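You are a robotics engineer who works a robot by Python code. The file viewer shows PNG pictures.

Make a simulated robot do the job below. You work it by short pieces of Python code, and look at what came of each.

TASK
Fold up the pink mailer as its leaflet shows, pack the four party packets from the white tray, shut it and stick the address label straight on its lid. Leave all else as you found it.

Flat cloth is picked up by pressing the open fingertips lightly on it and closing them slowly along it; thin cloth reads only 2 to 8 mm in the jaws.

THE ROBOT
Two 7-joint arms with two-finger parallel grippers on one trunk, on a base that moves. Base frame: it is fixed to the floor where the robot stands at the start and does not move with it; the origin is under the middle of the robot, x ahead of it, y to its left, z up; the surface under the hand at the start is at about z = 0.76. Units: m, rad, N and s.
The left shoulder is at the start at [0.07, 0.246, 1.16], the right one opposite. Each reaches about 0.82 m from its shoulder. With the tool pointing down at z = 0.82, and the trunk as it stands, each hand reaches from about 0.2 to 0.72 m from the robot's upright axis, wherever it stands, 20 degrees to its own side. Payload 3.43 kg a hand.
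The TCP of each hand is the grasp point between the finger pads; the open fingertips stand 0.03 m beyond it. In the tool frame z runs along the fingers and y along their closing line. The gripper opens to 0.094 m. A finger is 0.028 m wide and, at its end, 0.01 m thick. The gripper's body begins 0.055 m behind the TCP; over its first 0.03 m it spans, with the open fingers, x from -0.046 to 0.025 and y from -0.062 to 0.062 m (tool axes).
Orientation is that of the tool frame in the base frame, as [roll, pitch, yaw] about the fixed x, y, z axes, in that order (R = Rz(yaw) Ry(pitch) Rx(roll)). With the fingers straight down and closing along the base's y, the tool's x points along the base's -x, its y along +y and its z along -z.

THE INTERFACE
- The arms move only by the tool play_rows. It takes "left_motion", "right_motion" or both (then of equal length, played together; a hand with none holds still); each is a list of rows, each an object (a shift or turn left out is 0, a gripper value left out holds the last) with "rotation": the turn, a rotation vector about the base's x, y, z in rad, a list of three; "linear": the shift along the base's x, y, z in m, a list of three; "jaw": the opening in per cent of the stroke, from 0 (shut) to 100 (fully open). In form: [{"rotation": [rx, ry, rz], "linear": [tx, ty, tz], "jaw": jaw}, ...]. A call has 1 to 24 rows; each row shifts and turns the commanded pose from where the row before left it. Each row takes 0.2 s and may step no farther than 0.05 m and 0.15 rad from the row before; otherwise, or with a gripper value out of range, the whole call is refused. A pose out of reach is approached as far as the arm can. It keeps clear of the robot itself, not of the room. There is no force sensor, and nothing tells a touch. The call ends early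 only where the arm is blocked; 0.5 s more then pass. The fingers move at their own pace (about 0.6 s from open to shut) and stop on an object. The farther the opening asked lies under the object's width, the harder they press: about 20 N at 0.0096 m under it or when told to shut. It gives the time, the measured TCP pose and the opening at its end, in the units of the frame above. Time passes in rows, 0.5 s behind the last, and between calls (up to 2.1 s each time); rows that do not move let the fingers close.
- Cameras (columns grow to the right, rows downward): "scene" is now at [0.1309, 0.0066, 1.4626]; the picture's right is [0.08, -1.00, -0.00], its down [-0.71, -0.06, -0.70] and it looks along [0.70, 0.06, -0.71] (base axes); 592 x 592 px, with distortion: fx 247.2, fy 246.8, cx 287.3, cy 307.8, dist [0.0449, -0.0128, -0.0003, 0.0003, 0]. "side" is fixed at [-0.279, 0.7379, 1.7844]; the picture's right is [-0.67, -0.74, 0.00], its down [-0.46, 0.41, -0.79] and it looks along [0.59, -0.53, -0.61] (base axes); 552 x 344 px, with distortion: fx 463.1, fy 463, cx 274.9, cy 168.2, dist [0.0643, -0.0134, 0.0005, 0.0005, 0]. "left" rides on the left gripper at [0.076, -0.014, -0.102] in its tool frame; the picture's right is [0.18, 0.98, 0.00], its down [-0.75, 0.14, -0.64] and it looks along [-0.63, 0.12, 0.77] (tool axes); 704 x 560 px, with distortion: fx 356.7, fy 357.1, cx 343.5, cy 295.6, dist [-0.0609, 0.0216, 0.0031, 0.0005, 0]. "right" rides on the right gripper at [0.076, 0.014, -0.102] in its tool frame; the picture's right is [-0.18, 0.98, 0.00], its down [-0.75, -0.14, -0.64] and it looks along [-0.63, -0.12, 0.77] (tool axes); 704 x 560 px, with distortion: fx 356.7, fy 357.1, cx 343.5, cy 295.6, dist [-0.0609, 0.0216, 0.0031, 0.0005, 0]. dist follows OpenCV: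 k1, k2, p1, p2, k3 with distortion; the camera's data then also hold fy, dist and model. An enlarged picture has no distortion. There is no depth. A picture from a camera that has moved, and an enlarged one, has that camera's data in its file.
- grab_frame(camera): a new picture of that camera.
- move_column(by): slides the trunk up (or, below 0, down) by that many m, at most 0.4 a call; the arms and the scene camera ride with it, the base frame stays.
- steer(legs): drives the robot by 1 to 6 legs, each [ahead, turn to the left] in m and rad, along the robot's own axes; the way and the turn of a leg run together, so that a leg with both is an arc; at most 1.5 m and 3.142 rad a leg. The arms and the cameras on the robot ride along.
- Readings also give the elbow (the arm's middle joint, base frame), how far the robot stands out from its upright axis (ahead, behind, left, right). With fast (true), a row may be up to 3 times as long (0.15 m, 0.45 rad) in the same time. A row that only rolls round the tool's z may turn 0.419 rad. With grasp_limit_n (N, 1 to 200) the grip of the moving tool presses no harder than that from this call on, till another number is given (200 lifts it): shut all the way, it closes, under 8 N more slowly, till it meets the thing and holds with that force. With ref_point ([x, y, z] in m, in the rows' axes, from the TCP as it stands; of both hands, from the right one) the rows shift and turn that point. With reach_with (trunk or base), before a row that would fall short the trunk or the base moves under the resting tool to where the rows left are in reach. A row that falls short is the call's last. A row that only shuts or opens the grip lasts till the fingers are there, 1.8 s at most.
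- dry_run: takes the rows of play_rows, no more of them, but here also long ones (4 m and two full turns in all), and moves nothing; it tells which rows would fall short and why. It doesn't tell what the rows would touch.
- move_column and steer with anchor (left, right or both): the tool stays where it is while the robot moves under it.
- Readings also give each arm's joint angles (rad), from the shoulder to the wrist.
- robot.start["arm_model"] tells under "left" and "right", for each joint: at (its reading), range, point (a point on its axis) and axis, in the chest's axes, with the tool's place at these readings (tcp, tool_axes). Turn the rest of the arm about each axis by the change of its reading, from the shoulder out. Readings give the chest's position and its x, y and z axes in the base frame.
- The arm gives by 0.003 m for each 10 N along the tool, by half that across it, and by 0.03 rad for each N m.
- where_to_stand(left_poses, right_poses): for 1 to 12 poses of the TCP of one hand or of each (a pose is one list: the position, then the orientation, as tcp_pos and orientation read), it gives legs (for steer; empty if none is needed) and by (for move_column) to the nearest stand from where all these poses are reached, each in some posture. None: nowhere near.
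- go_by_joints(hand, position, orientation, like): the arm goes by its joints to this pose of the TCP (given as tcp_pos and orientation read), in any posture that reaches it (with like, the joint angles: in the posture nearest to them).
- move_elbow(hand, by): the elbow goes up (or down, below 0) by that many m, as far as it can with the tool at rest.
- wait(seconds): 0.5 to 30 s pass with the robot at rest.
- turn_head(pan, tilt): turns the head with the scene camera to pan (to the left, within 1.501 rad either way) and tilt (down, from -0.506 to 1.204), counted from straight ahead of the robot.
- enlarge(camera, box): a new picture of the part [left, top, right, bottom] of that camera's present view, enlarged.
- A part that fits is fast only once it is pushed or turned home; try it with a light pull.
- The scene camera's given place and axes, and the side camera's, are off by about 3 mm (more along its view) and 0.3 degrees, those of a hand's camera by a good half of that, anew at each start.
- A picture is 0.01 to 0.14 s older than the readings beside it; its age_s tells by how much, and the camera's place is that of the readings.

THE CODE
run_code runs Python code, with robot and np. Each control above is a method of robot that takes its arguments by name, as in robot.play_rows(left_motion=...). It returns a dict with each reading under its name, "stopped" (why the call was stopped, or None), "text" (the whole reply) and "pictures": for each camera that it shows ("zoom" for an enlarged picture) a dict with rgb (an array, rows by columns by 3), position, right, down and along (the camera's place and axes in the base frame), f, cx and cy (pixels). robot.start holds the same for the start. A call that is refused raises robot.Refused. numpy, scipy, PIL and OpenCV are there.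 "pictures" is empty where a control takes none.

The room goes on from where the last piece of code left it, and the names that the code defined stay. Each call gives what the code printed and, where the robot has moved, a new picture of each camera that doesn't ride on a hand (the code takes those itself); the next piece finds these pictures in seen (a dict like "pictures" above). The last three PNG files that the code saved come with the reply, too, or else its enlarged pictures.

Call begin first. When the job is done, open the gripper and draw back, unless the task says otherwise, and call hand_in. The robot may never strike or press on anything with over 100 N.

Request:
begin()

```text
The code runs in /workdir/runs/start0.
t: 0.0
left_tcp_pos: [0.5571, 0.0929, 0.9731]
left_orientation: [-3.141, 0.0, 3.141]
left_opening: 0.0941
left_joint angles: [2.316, -0.028, 0.414, 1.436, -0.049, -1.11, 0.819]
left_elbow: [0.3003, 0.2268, 1.3352]
right_tcp_pos: [0.4042, -0.2905, 1.0242]
right_orientation: [-3.14, -0.001, 3.14]
right_opening: 0.0938
right_joint angles: [2.953, 0.061, -0.119, 2.192, 0.178, -0.88, 0.143]
right_elbow: [0.153, -0.2684, 1.4381]
trunk travel left (down, up): [-0.74, 0.1]
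robot x, y, heading: [-0.0014, 0.0016, 0.0]
stands out: [0.616, 0.272, 0.309, 0.353]
chest position: [0.0003, 0.0007, 1.1593]
chest axes: [[1.0, 0.0, -0.0001], [0.0, 1.0, 0.0001], [0.0001, -0.0001, 1.0]]
head pan, tilt: [0.084, 0.792]
at 0 s; pictures: scene, side
```

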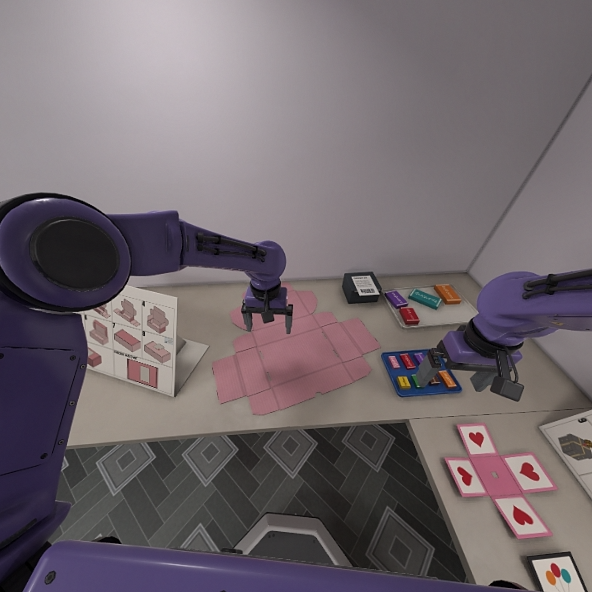

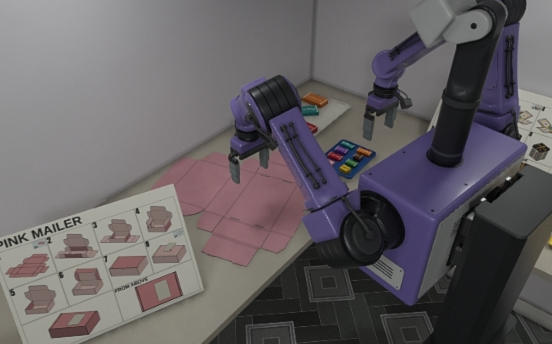

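```python
from PIL import Image
import cv2
def save(p,name):
    Image.fromarray(p['rgb'] if isinstance(p,dict) else p).save(name)
r=robot.enlarge(camera='side',box=[0,180,210,344]); save(r['pictures']['zoom'],'a.png'); print(r['text'])
r=robot.grab_frame(camera='left'); save(r['pictures']['left'],'b.png'); print(r['text'])
r=robot.grab_frame(camera='right'); save(r['pictures']['right'],'c.png')
print(robot.start['arm_model'])
print({k:v for k,v in r['pictures']['right'].items() if k!='rgb'})
```

```text
2.13 times; it has an f, cx and cy of its own
taken
{'left': {'at': [2.31588, -0.02827, 0.41417, 1.43606, -0.04904, -1.10968, 0.81908], 'range': [[-1.15192, 2.96706], [-0.40143, 2.56563], [-2.56563, 2.56563], [0.03491, 2.51327], [-2.86234, 2.86234], [-2.86234, 2.86234], [-3.00197, 3.00197]], 'point': [[0.0698, 0.1771, 0.0001], [0.0698, 0.2464, 0.0001], [0.1336, 0.2439, 0.0589], [0.3007, 0.2263, 0.1762], [0.3954, 0.184, 0.1364], [0.5559, 0.0925, 0.0037], [0.5559, 0.0924, -0.0513]], 'axis': [[0.0, -1.0, 0.0001], [-0.6782, 0.0, 0.7349], [-0.7346, 0.0281, -0.6779], [0.2918, 0.9151, -0.2783], [-0.7056, 0.4024, 0.5833], [-0.6328, -0.5913, 0.5], [-0.0006, 0.0003, 1.0]], 'slides': [False, False, False, False, False, False, False], 'tcp': [0.556, 0.0924, -0.1863], 'tool_axes': [[-1.0, -0.0002, -0.0006], [-0.0002, 1.0, -0.0003], [0.0006, -0.0003, -1.0]]}, 'right': {'at': [2.95275, 0.06021, -0.11781, 2.19231, 0.17767, -0.87965, 0.14294], 'range': [[-1.15192, 2.96706], [-0.40143, 2.56563], [-2.56563, 2.56563], [0.03491, 2.51327], [-2.86234, 2.86234], [-2.86234, 2.86234], [-3.00197, 3.00197]], 'point': [[0.0698, -0.177, 0.0001], [0.0698, -0.2462, 0.0001], [0.0861, -0.2514, 0.0853], [0.1529, -0.2671, 0.2783], [0.2474, -0.277, 0.2206], [0.4027, -0.2908, 0.0551], [0.4027, -0.2908, 0.0001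]], 'axis': [[0.0, -1.0, 0.0001], [0.9823, 0.0, -0.1875], [0.1872, -0.0602, 0.9805], [0.1267, 0.9913, 0.0366], [0.6829, -0.0604, -0.728], [0.1235, -0.8571, -0.5002], [0.0002, 0.0, -1.0]], 'slides': [False, False, False, False, False, False, False], 'tcp': [0.4027, -0.2908, -0.1349], 'tool_axes': [[-1.0, 0.0, -0.0002], [0.0, 1.0, 0.0], [0.0002, 0.0, -1.0]]}}
{'position': array([ 0.3271, -0.2763,  1.1273]), 'right': array([1.840e-01, 9.829e-01, 8.000e-04]), 'down': array([ 0.7532, -0.1416,  0.6423]), 'along': array([ 0.6315, -0.1175, -0.7664]), 'f': 356.7, 'cx': 343.5, 'cy': 295.6, 'fy': 357.1, 'dist': array([-0.0609,  0.0216,  0.0031,  0.0005,  0.    ]), 'model': 'radial', 'age_s': 0.119}
at 0 s; pictures: a.png, b.png, c.png
```

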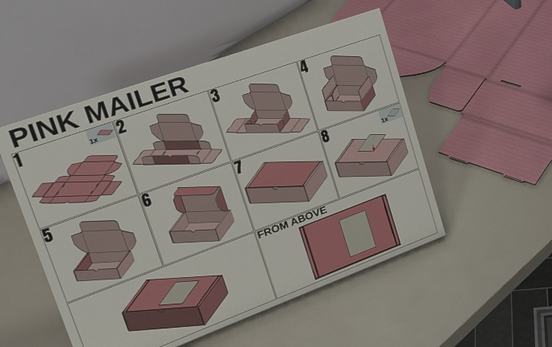

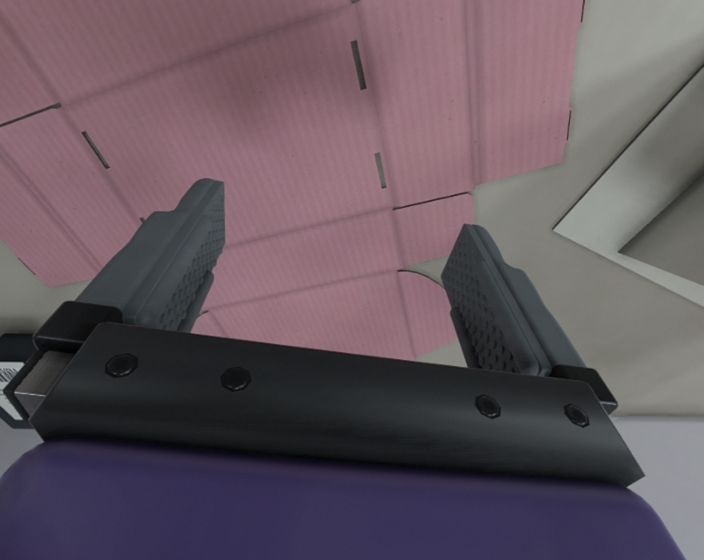

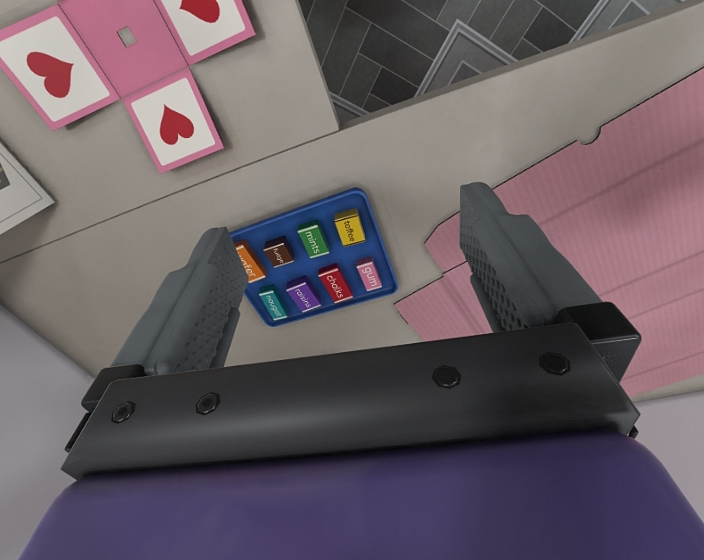

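```python
def zoom(cam,box,name,scale=None):
    r=robot.enlarge(camera=cam,box=box); p=r['pictures']['zoom']
    im=Image.fromarray(p['rgb'])
    if scale: im=im.resize((int(im.width*scale),int(im.height*scale)),Image.LANCZOS)
    im.save(name); return p
zoom('side',[0,215,95,280],'a.png',1.8)
zoom('side',[85,190,180,255],'b.png',1.8)
zoom('side',[10,260,105,325],'c.png',1.8)
```

```text
at 0 s; pictures: a.png, b.png, c.png
```

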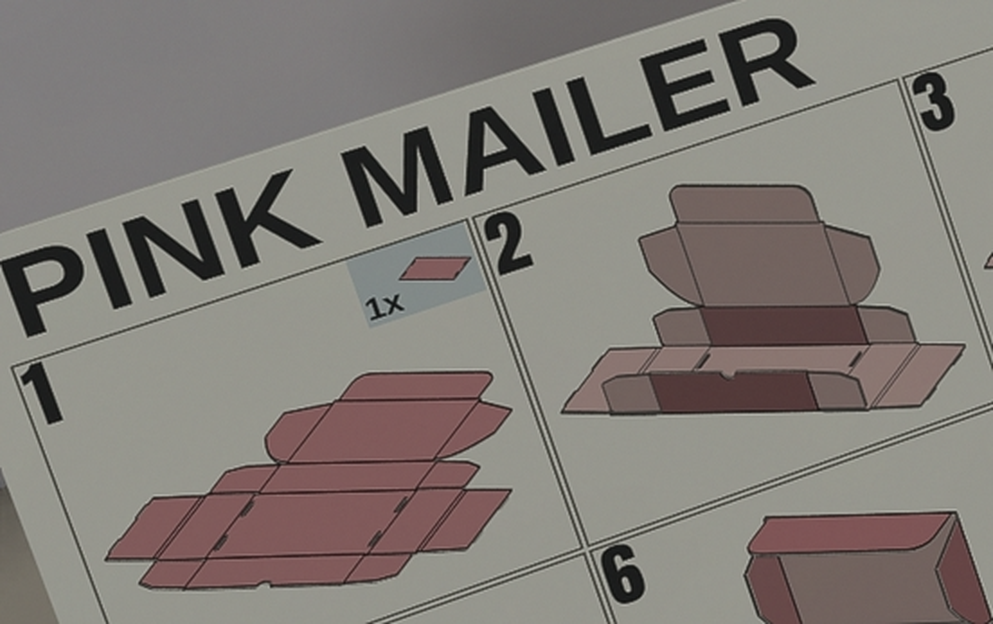

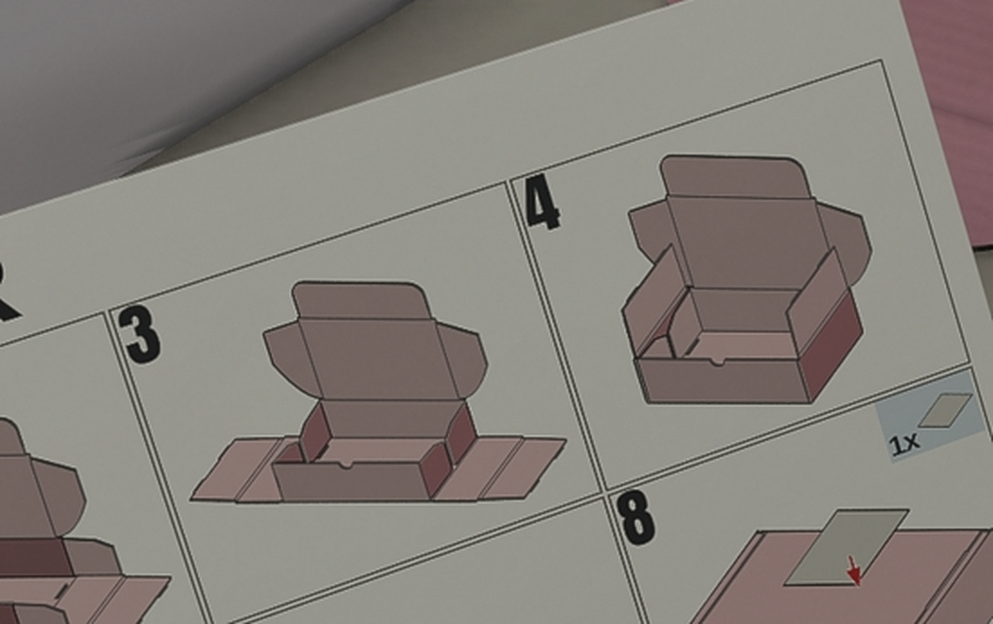

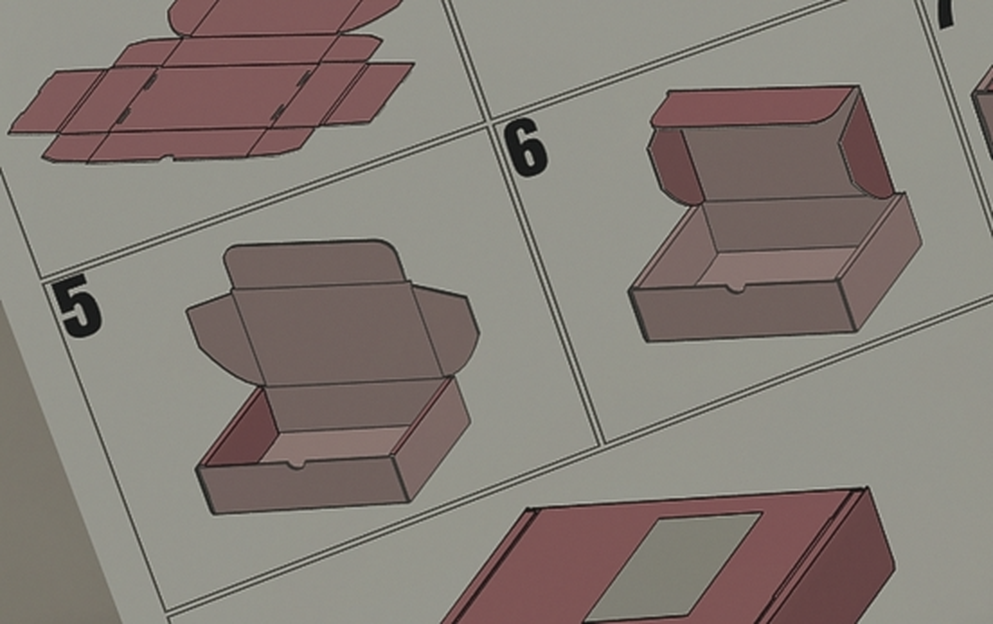

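```python
zoom('side',[95,230,195,295],'a.png',1.8)
zoom('side',[90,260,200,330],'b.png',1.8)
zoom('scene',[195,260,395,430],'c.png',1.8)
```

```text
at 0 s; pictures: a.png, b.png, c.png
```

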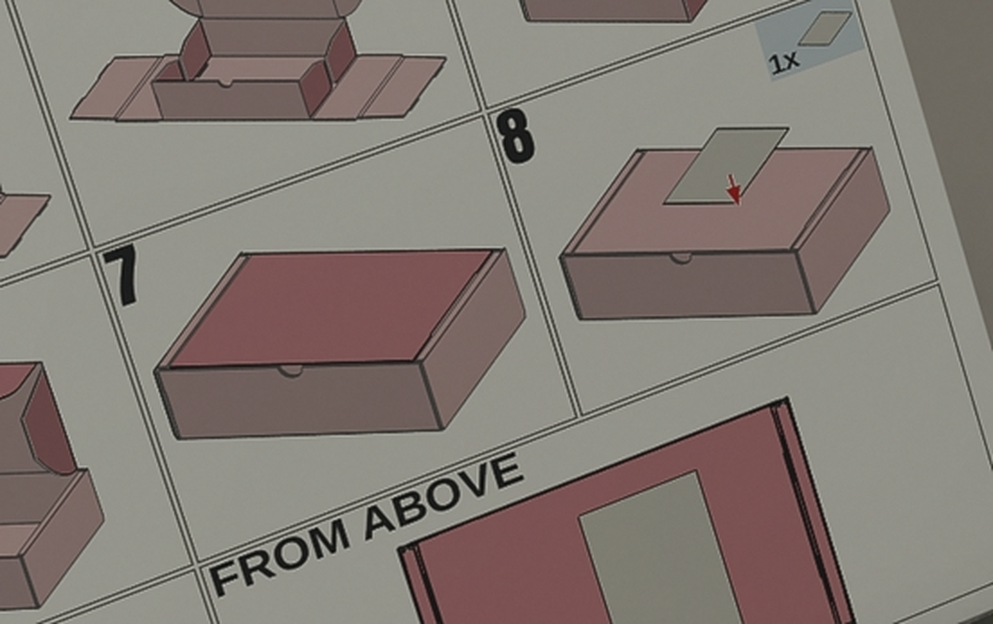

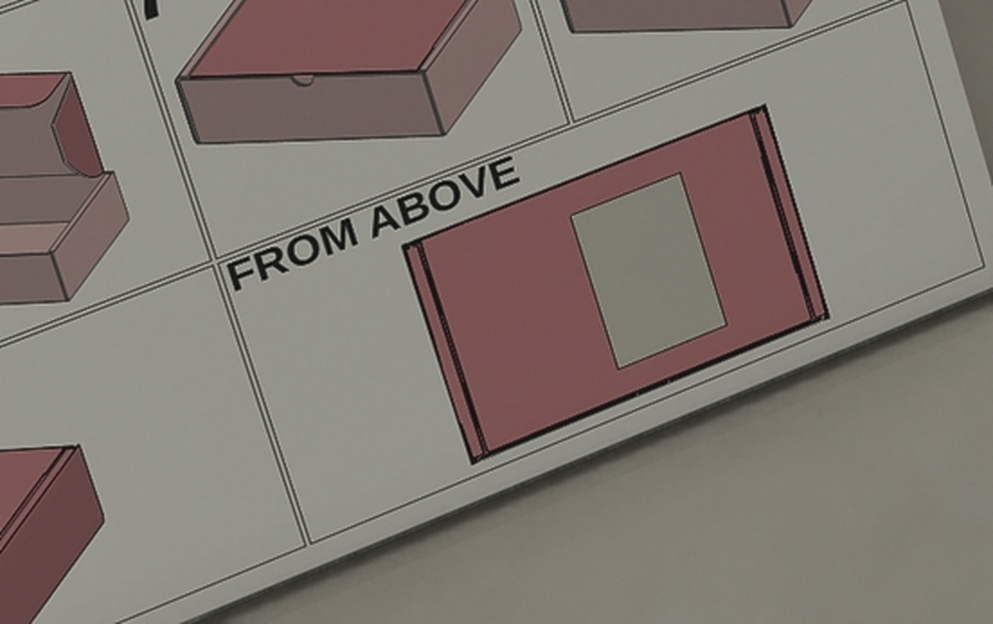

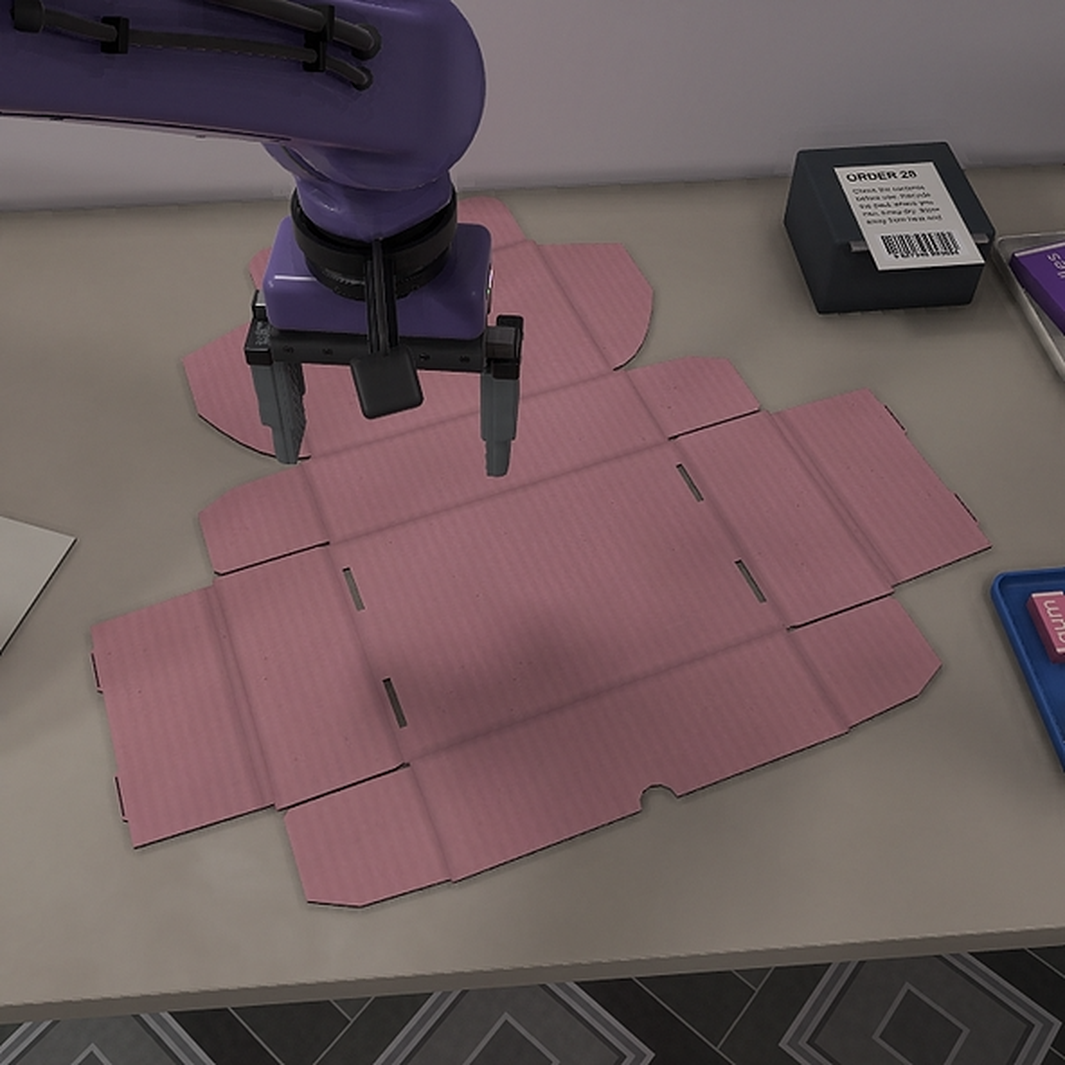

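```python
zoom('scene',[335,255,485,345],'a.png',1.8)
zoom('scene',[370,330,592,592],'b.png',1.5)
zoom('scene',[70,270,220,410],'c.png',1.8)
print(robot.start.keys())
print(robot.start['text'])
```

```text
dict_keys(['stopped', 'text', 't', 'left_tcp_pos', 'left_orientation', 'left_opening', 'left_joint angles', 'left_elbow', 'right_tcp_pos', 'right_orientation', 'right_opening', 'right_joint angles', 'right_elbow', 'trunk travel left (down, up)', 'robot x, y, heading', 'stands out', 'chest position', 'chest axes', 'head pan, tilt', 'pictures', 'arm_model'])
t: 0.0
left_tcp_pos: [0.5571, 0.0929, 0.9731]
left_orientation: [-3.141, 0.0, 3.141]
left_opening: 0.0941
left_joint angles: [2.316, -0.028, 0.414, 1.436, -0.049, -1.11, 0.819]
left_elbow: [0.3003, 0.2268, 1.3352]
right_tcp_pos: [0.4042, -0.2905, 1.0242]
right_orientation: [-3.14, -0.001, 3.14]
right_opening: 0.0938
right_joint angles: [2.953, 0.061, -0.119, 2.192, 0.178, -0.88, 0.143]
right_elbow: [0.153, -0.2684, 1.4381]
trunk travel left (down, up): [-0.74, 0.1]
robot x, y, heading: [-0.0014, 0.0016, 0.0]
stands out: [0.616, 0.272, 0.309, 0.353]
chest position: [0.0003, 0.0007, 1.1593]
chest axes: [[1.0, 0.0, -0.0001], [0.0, 1.0, 0.0001], [0.0001, -0.0001, 1.0]]
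head pan, tilt: [0.084, 0.792]
at 0 s; pictures: a.png, b.png, c.png
```

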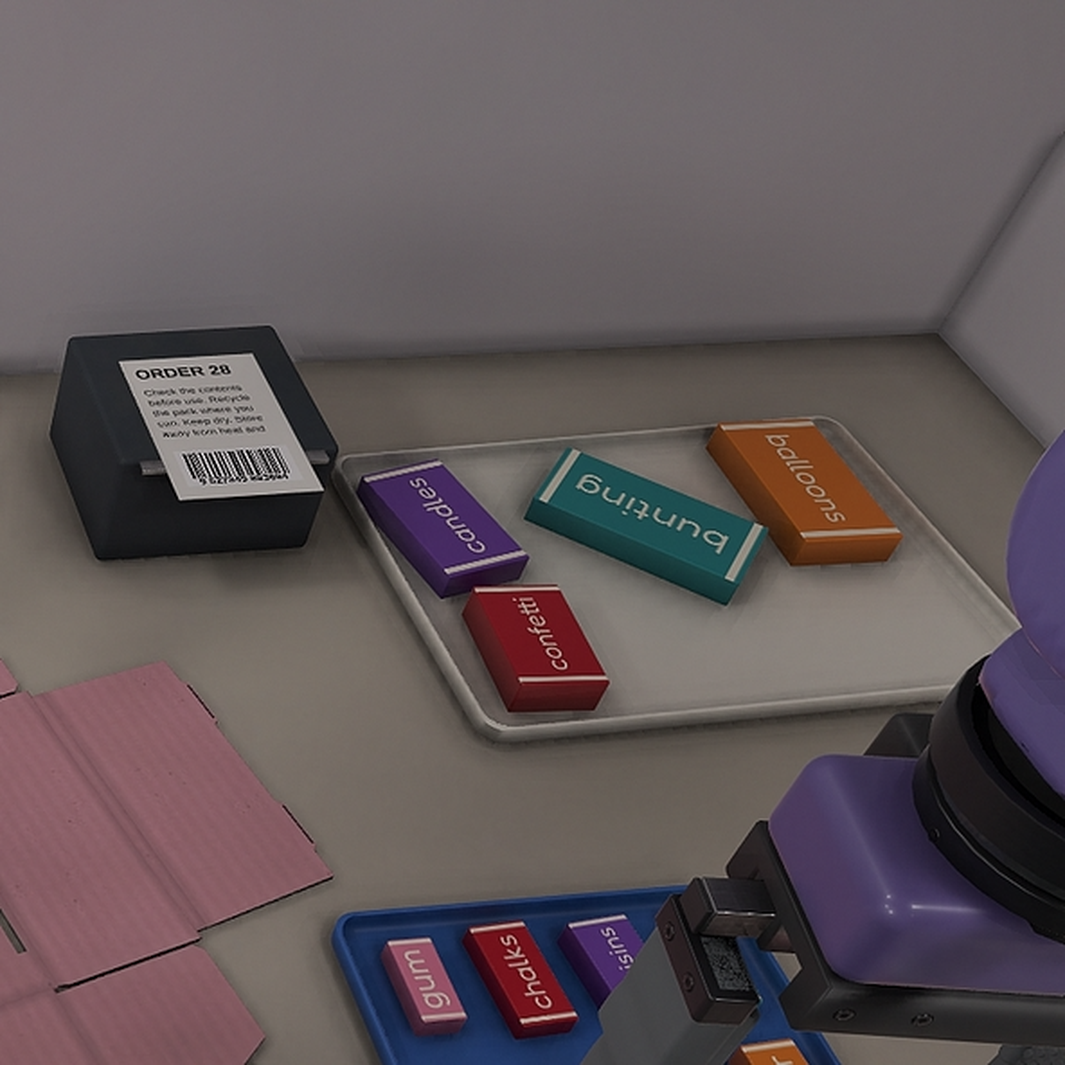

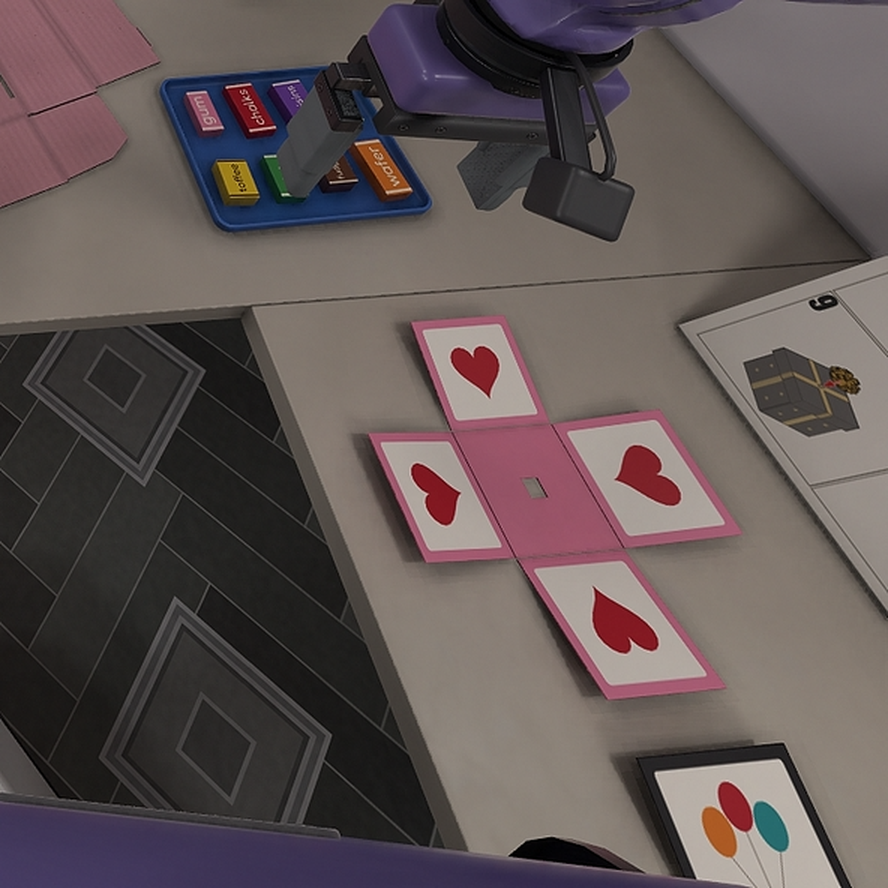

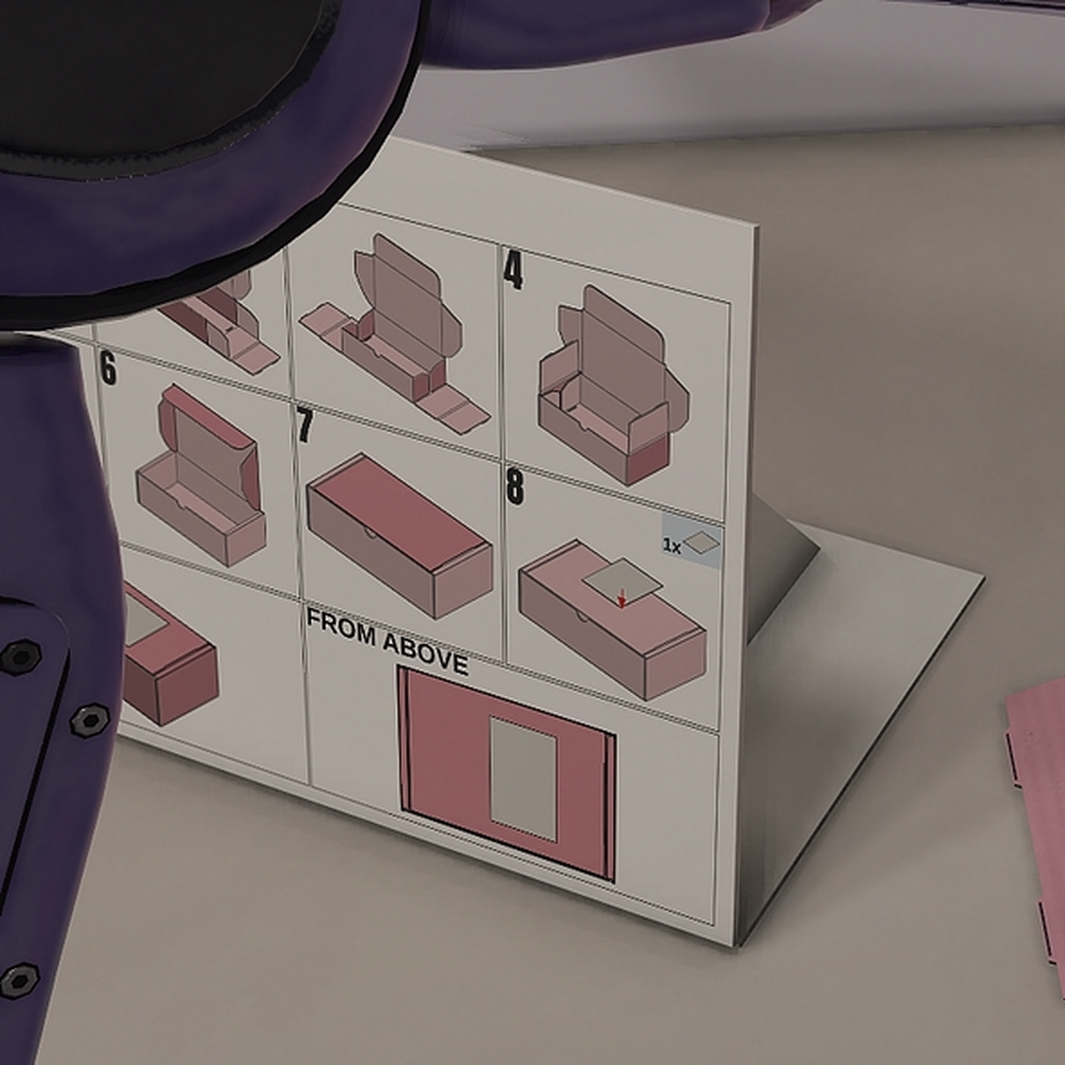

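```python
src = r'''
import numpy as np, cv2
from PIL import Image, ImageDraw
from scipy.spatial.transform import Rotation as Rot, Slerp
np.set_printoptions(precision=4,suppress=True,linewidth=160)
def A(*a): return np.array(a,float) if len(a)>1 else np.array(a[0],float)
def unit(v): v=np.array(v,float); return v/np.linalg.norm(v)
def Kof(p): return np.array([[p['f'],0,p['cx']],[0,p.get('fy',p['f']) or p['f'],p['cy']],[0,0,1.]])
def Dof(p):
    d=p.get('dist'); return np.zeros(5) if d is None else np.array(d,float)
def Rc(p): return np.array([p['right'],p['down'],p['along']],float)
def proj(p,X):
    X=np.atleast_2d(np.array(X,float)); Xc=(X-p['position'])@Rc(p).T
    uv,_=cv2.projectPoints(Xc.reshape(-1,1,3),np.zeros(3),np.zeros(3),Kof(p),Dof(p))
    return uv.reshape(-1,2)
def ray(p,uv):
    uv=np.array(uv,float).reshape(-1,1,2)
    n=cv2.undistortPoints(uv,Kof(p),Dof(p)).reshape(-1,2)
    d=np.c_[n,np.ones(len(n))]@np.linalg.inv(Rc(p)).T
    return d/np.linalg.norm(d,axis=1,keepdims=True)
def onz(p,uv,z):
    d=ray(p,uv); t=(z-p['position'][2])/d[:,2]
    return p['position']+d*t[:,None]
def onplane(p,uv,p0,n):
    d=ray(p,uv); t=((np.array(p0)-p['position'])@n)/(d@n)
    return p['position']+d*t[:,None]
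def tri(obs):
    M=np.zeros((3,3)); b=np.zeros(3)
    for p,uv in obs:
        d=ray(p,uv)[0]; P=np.eye(3)-np.outer(d,d); M+=P; b+=P@p['position']
    X=np.linalg.solve(M,b)
    e=[np.linalg.norm(np.cross(X-p['position'],ray(p,uv)[0])) for p,uv in obs]
    return X,np.array(e)
def save(p,name,scale=1):
    im=Image.fromarray(p['rgb'] if isinstance(p,dict) else p)
    if scale!=1: im=im.resize((int(im.width*scale),int(im.height*scale)),Image.LANCZOS)
    im.save(name)
def grab(cam,name=None,scale=1):
    p=robot.grab_frame(camera=cam)['pictures'][cam]
    if name: save(p,name,scale)
    return p
def zoom(cam,box,name=None,scale=1):
    p=robot.enlarge(camera=cam,box=[int(round(b)) for b in box])['pictures']['zoom']
    if name: save(p,name,scale)
    return p
def ortho(p,o,ex,ey,xr,yr,res=0.0005):
    # picture of the plane o + x ex + y ey ; columns = x, rows = -y
    xs=np.arange(xr[0],xr[1],res); ys=np.arange(yr[1],yr[0],-res)
    X,Y=np.meshgrid(xs,ys); P=np.array(o)+X[...,None]*np.array(ex)+Y[...,None]*np.array(ey)
    uv=proj(p,P.reshape(-1,3)).reshape(X.shape+(2,)).astype(np.float32)
    return cv2.remap(p['rgb'],uv[...,0],uv[...,1],cv2.INTER_CUBIC)
def grid(im,xr,yr,res,step=0.02,col=(255,255,0)):
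    I=Image.fromarray(im); d=ImageDraw.Draw(I,'RGBA')
    for x in np.arange(np.ceil(xr[0]/step)*step,xr[1],step):
        c=(x-xr[0])/res; d.line([(c,0),(c,I.height)],fill=col+(50,)); d.text((c+2,0),'%d'%round(x*1000),fill=col)
    for y in np.arange(np.ceil(yr[0]/step)*step,yr[1],step):
        c=(yr[1]-y)/res; d.line([(0,c),(I.width,c)],fill=col+(50,)); d.text((0,c),'%d'%round(y*1000),fill=col)
    return np.array(I)
ST={}
def upd(r):
    for k,v in r.items():
        if k not in('pictures','text'): ST[k]=v
    return r
def meas(h): return A(ST[h+'_tcp_pos']), Rot.from_euler('xyz',ST[h+'_orientation']).as_matrix()
CMD={}
def sync(h=None):
    for k in ([h] if h else ['left','right']): CMD[k]=meas(k)
def rv(R): return Rot.from_matrix(R).as_rotvec()
def RV(v): return Rot.from_rotvec(v).as_matrix()
def eul(R): return Rot.from_matrix(R).as_euler('xyz')
def Rzy(z,y):
    z=unit(z); y=np.array(y,float); y=unit(y-z*(y@z)); return np.c_[np.cross(y,z),y,z]
def Rzx(z,x):
    z=unit(z); x=np.array(x,float); x=unit(x-z*(x@z)); return np.c_[x,np.cross(z,x),z]
RD=np.diag([-1.,1,-1])
def Rz(a): return RV([0,0,a])
def seg(p0,R0,p1,R1,n):
    w=rv(R1@R0.T); return [(p0+(p1-p0)*(i+1)/n, RV(w*(i+1)/n)@R0) for i in range(n)]
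def nseg(p0,R0,p1,R1,v,w): return max(1,int(np.ceil(max(np.linalg.norm(p1-p0)/v,np.linalg.norm(rv(R1@R0.T))/w)-1e-9)))
def status(hs=('left','right')):
    for h in hs:
        p,R=meas(h); c,Rk=CMD[h]
        print(h,'pos',p,'err mm',((p-c)*1000).round(1),'rot err',rv(R@Rk.T).round(3),'open',ST[h+'_opening'],'q',ST[h+'_joint angles'],'elb',ST[h+'_elbow'])
def run(paths,jaws=None,quiet=False,**kw):
    # paths: {hand:[(p,R),...]} of equal length
    hs=list(paths); n=len(paths[hs[0]]); i=0; r=None
    while i<n:
        m=min(24,n-i); args={}
        for h in hs:
            p,R=CMD[h]; rows=[]
            for j in range(i,i+m):
                q,Q=paths[h][j]; row={'linear':[float(x) for x in q-p],'rotation':[float(x) for x in rv(Q@R.T)]}
                if jaws and jaws.get(h) is not None:
                    jj=jaws[h]; row['jaw']=float(jj[j] if hasattr(jj,'__len__') else jj)
                rows.append(row); p,R=q,Q
            args[h+'_motion']=rows
        r=upd(robot.play_rows(**args,**kw))
        for h in hs: CMD[h]=(paths[h][i+m-1][0].copy(),paths[h][i+m-1][1].copy())
        if r['stopped']:
            print('STOPPED',r['stopped']); print(r['text'][:600]); status(hs)
            for h in hs: sync(h)
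            return False
        i+=m
    if not quiet: status(hs)
    return True
def way(h,wps,v=0.03,w=0.1,start=None):
    p,R=start or CMD[h]; out=[]
    for wp in wps:
        q,Q=wp if isinstance(wp,tuple) else (wp,None)
        q=p if q is None else A(q); Q=R if Q is None else Q
        out+=seg(p,R,q,Q,nseg(p,R,q,Q,v,w)); p,R=q,Q
    return out
def go(h,p=None,R=None,jaw=None,v=0.03,w=0.1,**kw): return run({h:way(h,[(p,R)],v,w)},{h:jaw},**kw)
def gow(h,wps,jaw=None,v=0.03,w=0.1,**kw): return run({h:way(h,wps,v,w)},{h:jaw},**kw)
def rel(h,d,**kw): return go(h,CMD[h][0]+A(d),**kw)
def go2(pl,Rl,pr,Rr,jl=None,jr=None,v=0.03,w=0.1,**kw):
    T={'left':(CMD['left'][0] if pl is None else A(pl),CMD['left'][1] if Rl is None else Rl),'right':(CMD['right'][0] if pr is None else A(pr),CMD['right'][1] if Rr is None else Rr)}
    n=max(nseg(*CMD[h],*T[h],v,w) for h in T)
    return run({h:seg(*CMD[h],*T[h],n) for h in T},{'left':jl,'right':jr},**kw)
def jaw(h,j,**kw): return run({h:[CMD[h]]},{h:j},**kw)
def dry(h,wps,start=None):
    p,R=CMD[h]; rows=[]
    for q,Q in wps:
        rows.append({'linear':[float(x) for x in q-p],'rotation':[float(x) for x in rv(Q@R.T)]}); p,R=q,Q
    r=robot.dry_run(**{h+'_motion':rows}); return r['text']
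'''
open('lib.py','w').write(src); exec(src)
upd(robot.start); sync()
CMD['left']=(CMD['left'][0],RD.copy()); CMD['right']=(CMD['right'][0],RD.copy())
go('left',[0.45,0.30,1.10])
pz=zoom('scene',[195,260,395,430],'a.png',1.8)
ps=zoom('side',[130,120,350,290],'b.png',1.8)
```

```text
left pos [0.4492 0.2995 1.1017] err mm [-0.8 -0.5  1.7] rot err [-0.003 -0.002 -0.001] open 0.0941 q [2.962, 0.517, 0.147, 1.936, -0.201, -1.361, 0.712] elb [0.1449, 0.3842, 1.4038]
at 2 s; pictures: scene, side, a.png, b.png
```

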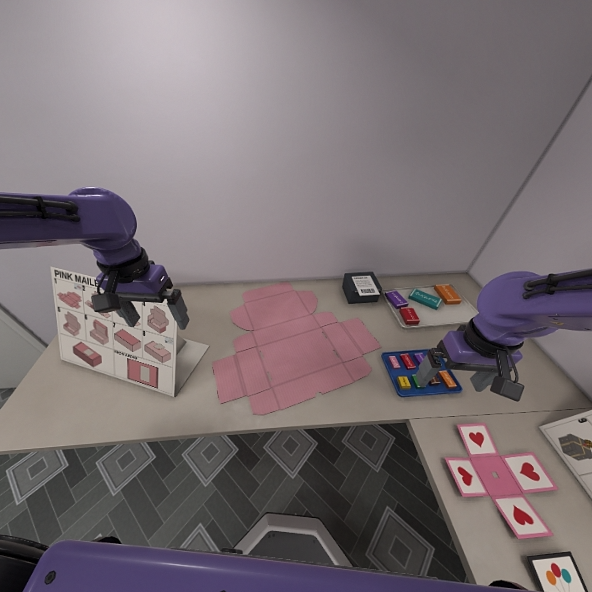

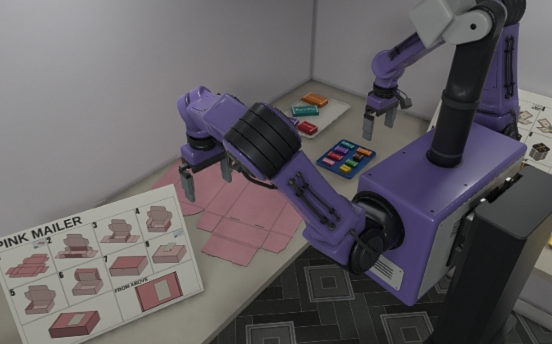

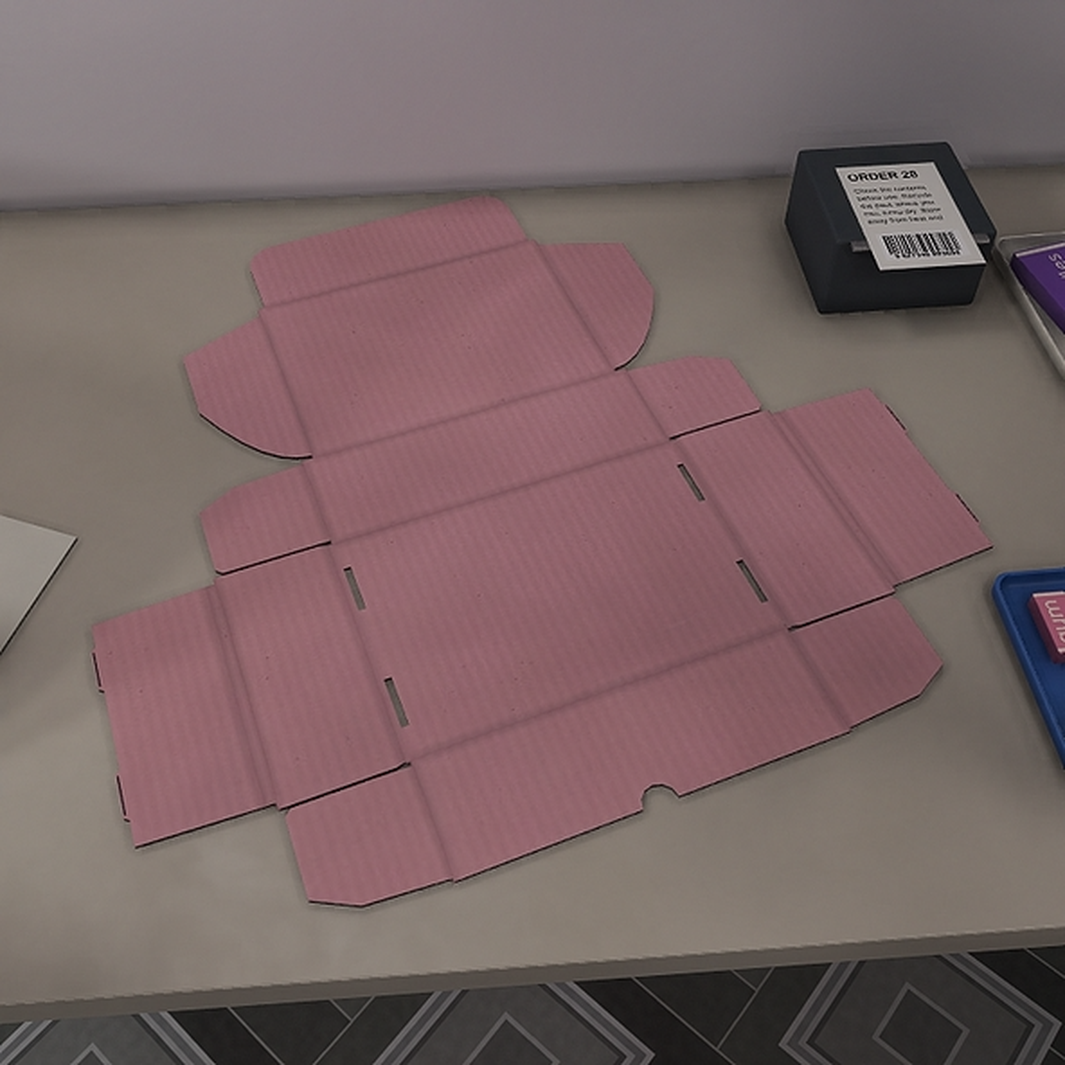

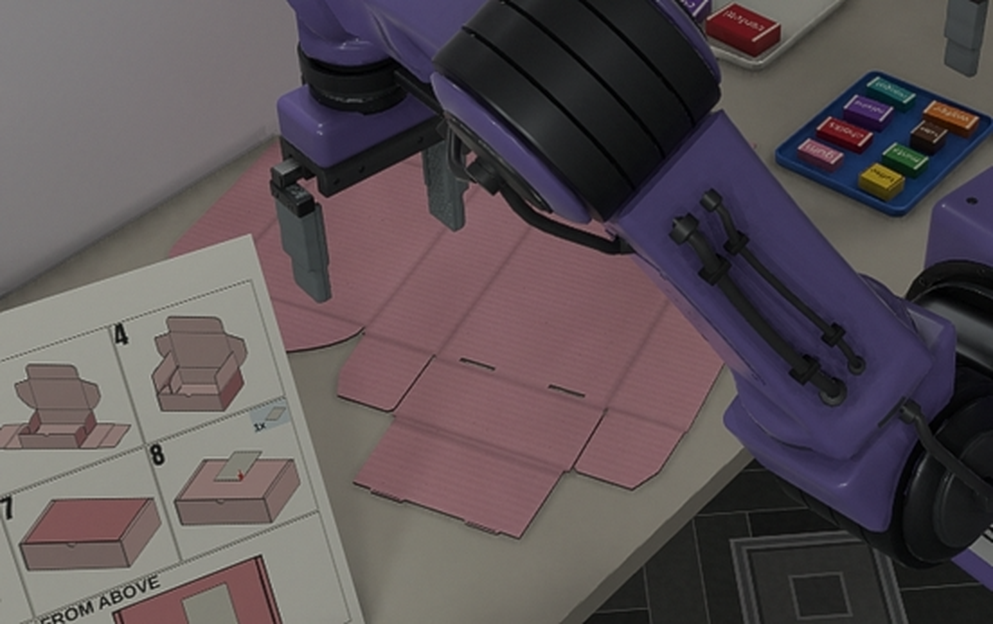

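```python
for a,b in [((347,569),(461,361)),((362,609),(494,369)),((388,679),(550,387)),((405,726),(584,395)),((135,847),(521,538)),((93,625),(354,484)),((310,901),(633,489))]:
    print(tri([(pz,A(a)/1.8),(ps,A(b)/1.8)]))
sc=grab('scene')
im=ortho(sc,[0,0,0.76],[0,-1,0],[1,0,0],(-0.75,0.75),(0.1,1.05),0.00125)
save(grid(im,(-0.75,0.75),(0.1,1.05),0.00125,0.1),'a.png')
im=ortho(pz,[0,0,0.763],[0,-1,0],[1,0,0],(-0.35,0.3),(0.38,0.98),0.0006)
save(grid(im,(-0.35,0.3),(0.38,0.98),0.0006,0.05),'b.png')
```

```text
(array([0.6012, 0.1375, 0.7647]), array([0.0013, 0.0013]))
(array([0.5726, 0.1236, 0.7662]), array([0.0007, 0.0007]))
(array([0.5264, 0.101 , 0.7648]), array([0.0015, 0.0015]))
(array([0.4975, 0.0873, 0.7668]), array([0.0005, 0.0005]))
(array([0.4161, 0.222 , 0.7646]), array([0.0012, 0.0012]))
(array([0.5487, 0.285 , 0.7631]), array([0.0017, 0.0017]))
(array([0.3964, 0.124 , 0.763 ]), array([0.001, 0.001]))
at 2 s; pictures: a.png, b.png
```

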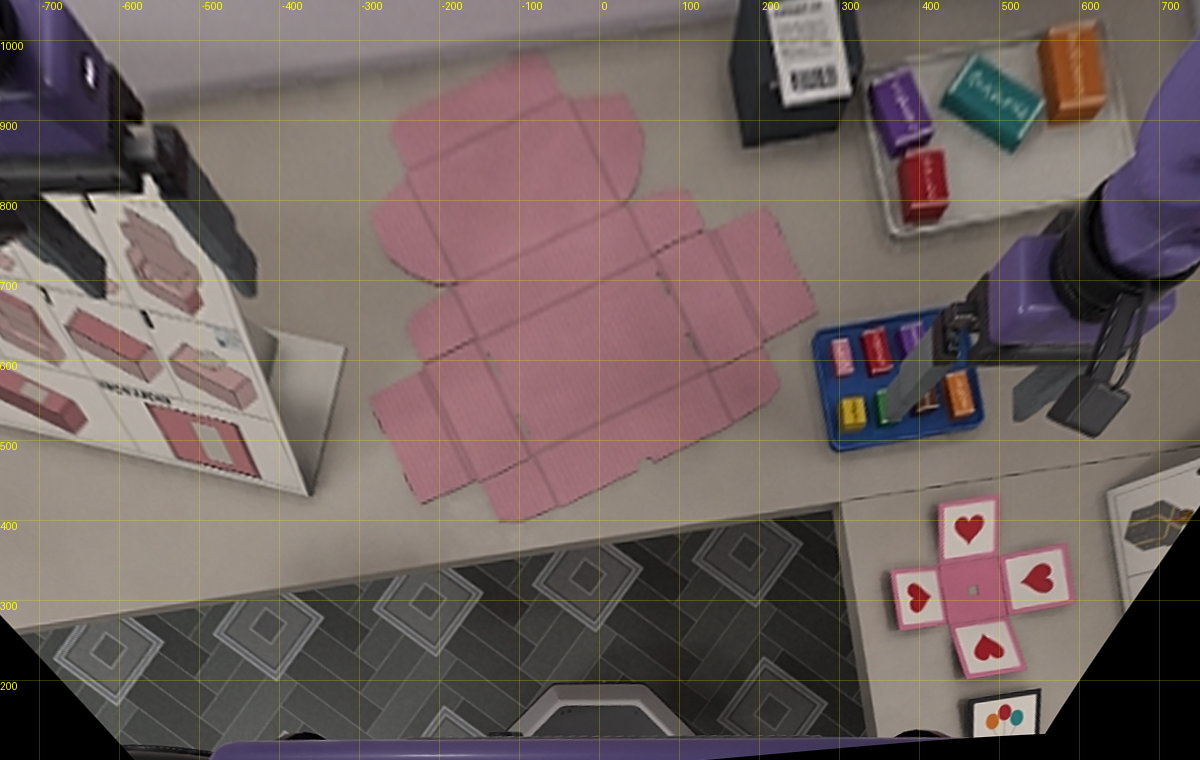

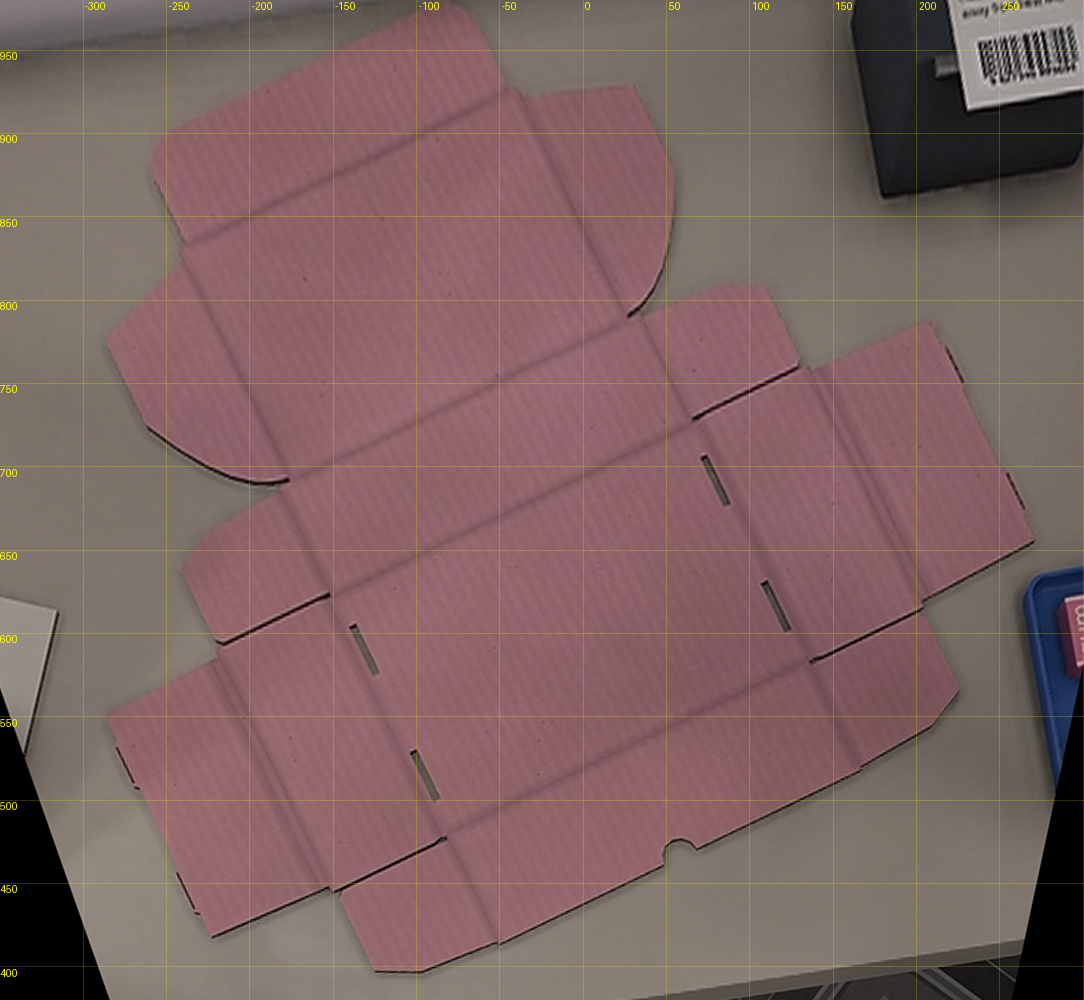

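```python
go('left',[0.50,0.12,1.02])
go('left',[0.48,0.12,0.90])
h1=grab('left','a.png',1.5)
print({k:v for k,v in h1.items() if k!='rgb'})
```

```text
left pos [0.4983 0.1201 1.0199] err mm [-1.7  0.1 -0.1] rot err [-0.001  0.    -0.001] open 0.0941 q [2.541, 0.134, 0.466, 1.735, -0.147, -1.112, 0.906] elb [0.257, 0.2721, 1.3822]
left pos [0.4781 0.1193 0.9004] err mm [-1.9 -0.7  0.4] rot err [-0.001  0.    -0.001] open 0.0941 q [2.34, 0.042, 0.389, 1.808, -0.326, -0.749, 0.874] elb [0.2955, 0.2475, 1.3409]
{'position': array([0.4017, 0.1048, 1.0013]), 'right': array([-0.1843,  0.9828, -0.0007]), 'down': array([0.7535, 0.1418, 0.6419]), 'along': array([ 0.631 ,  0.1178, -0.7667]), 'f': 356.7, 'cx': 343.5, 'cy': 295.6, 'fy': 357.1, 'dist': array([-0.0609,  0.0216,  0.0031,  0.0005,  0.    ]), 'model': 'radial', 'age_s': 0.111}
at 6 s; pictures: scene, side, a.png
```

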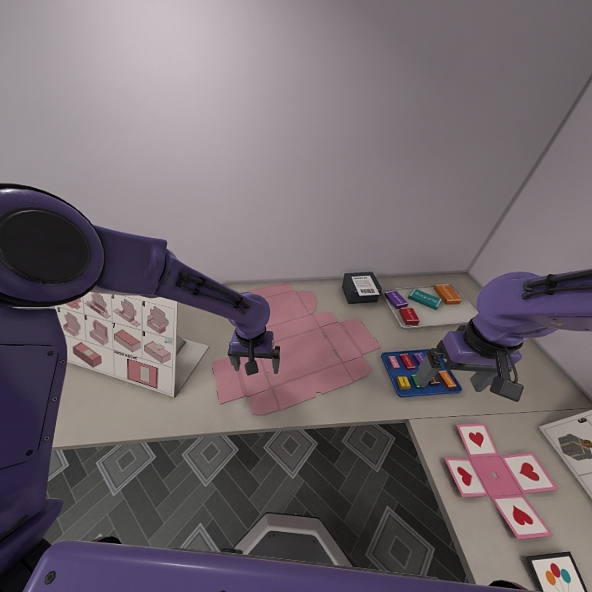

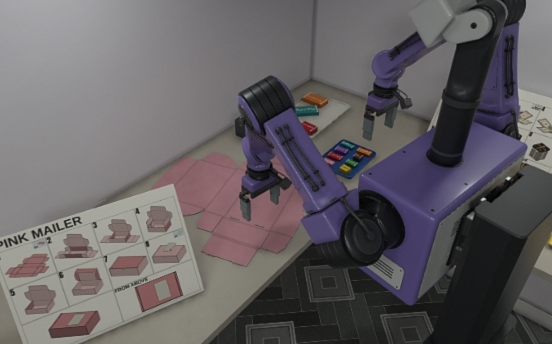

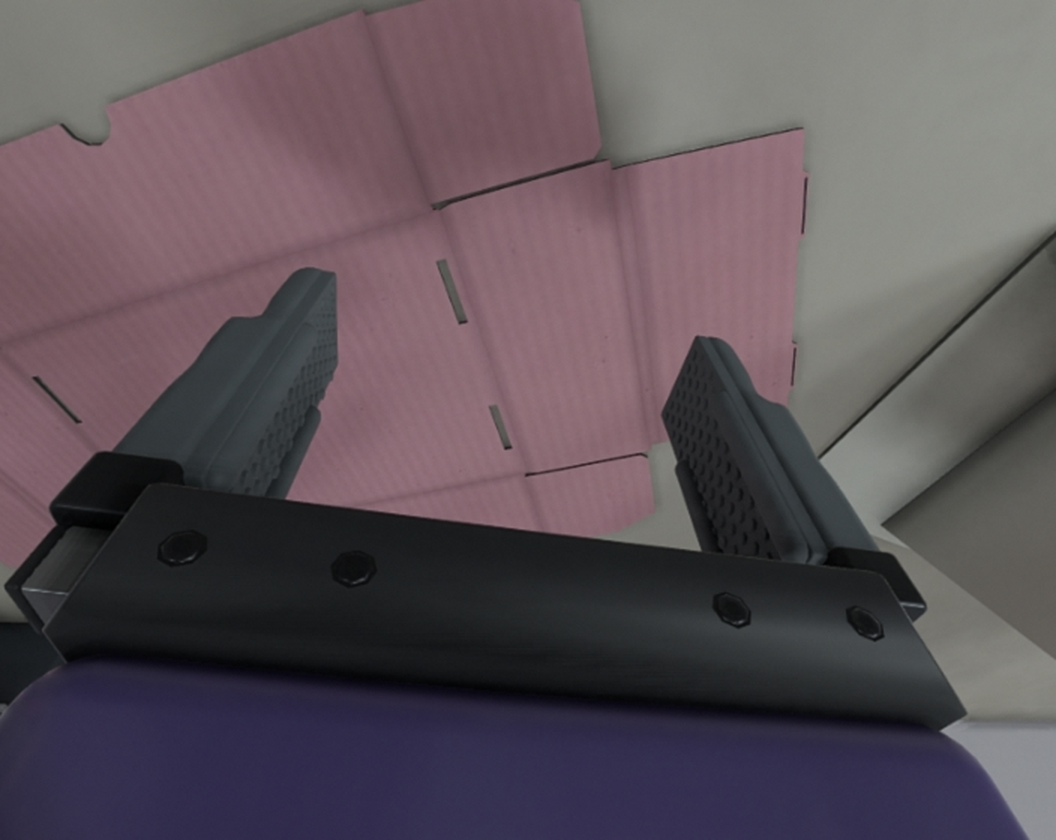

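```python
z1=zoom('left',[380,60,560,200],'a.png',1.5)
z2=zoom('left',[230,100,410,240],'b.png',1.5)
z3=zoom('side',[220,150,300,230],'c.png',1.8)
```

```text
at 6 s; pictures: a.png, b.png, c.png
```

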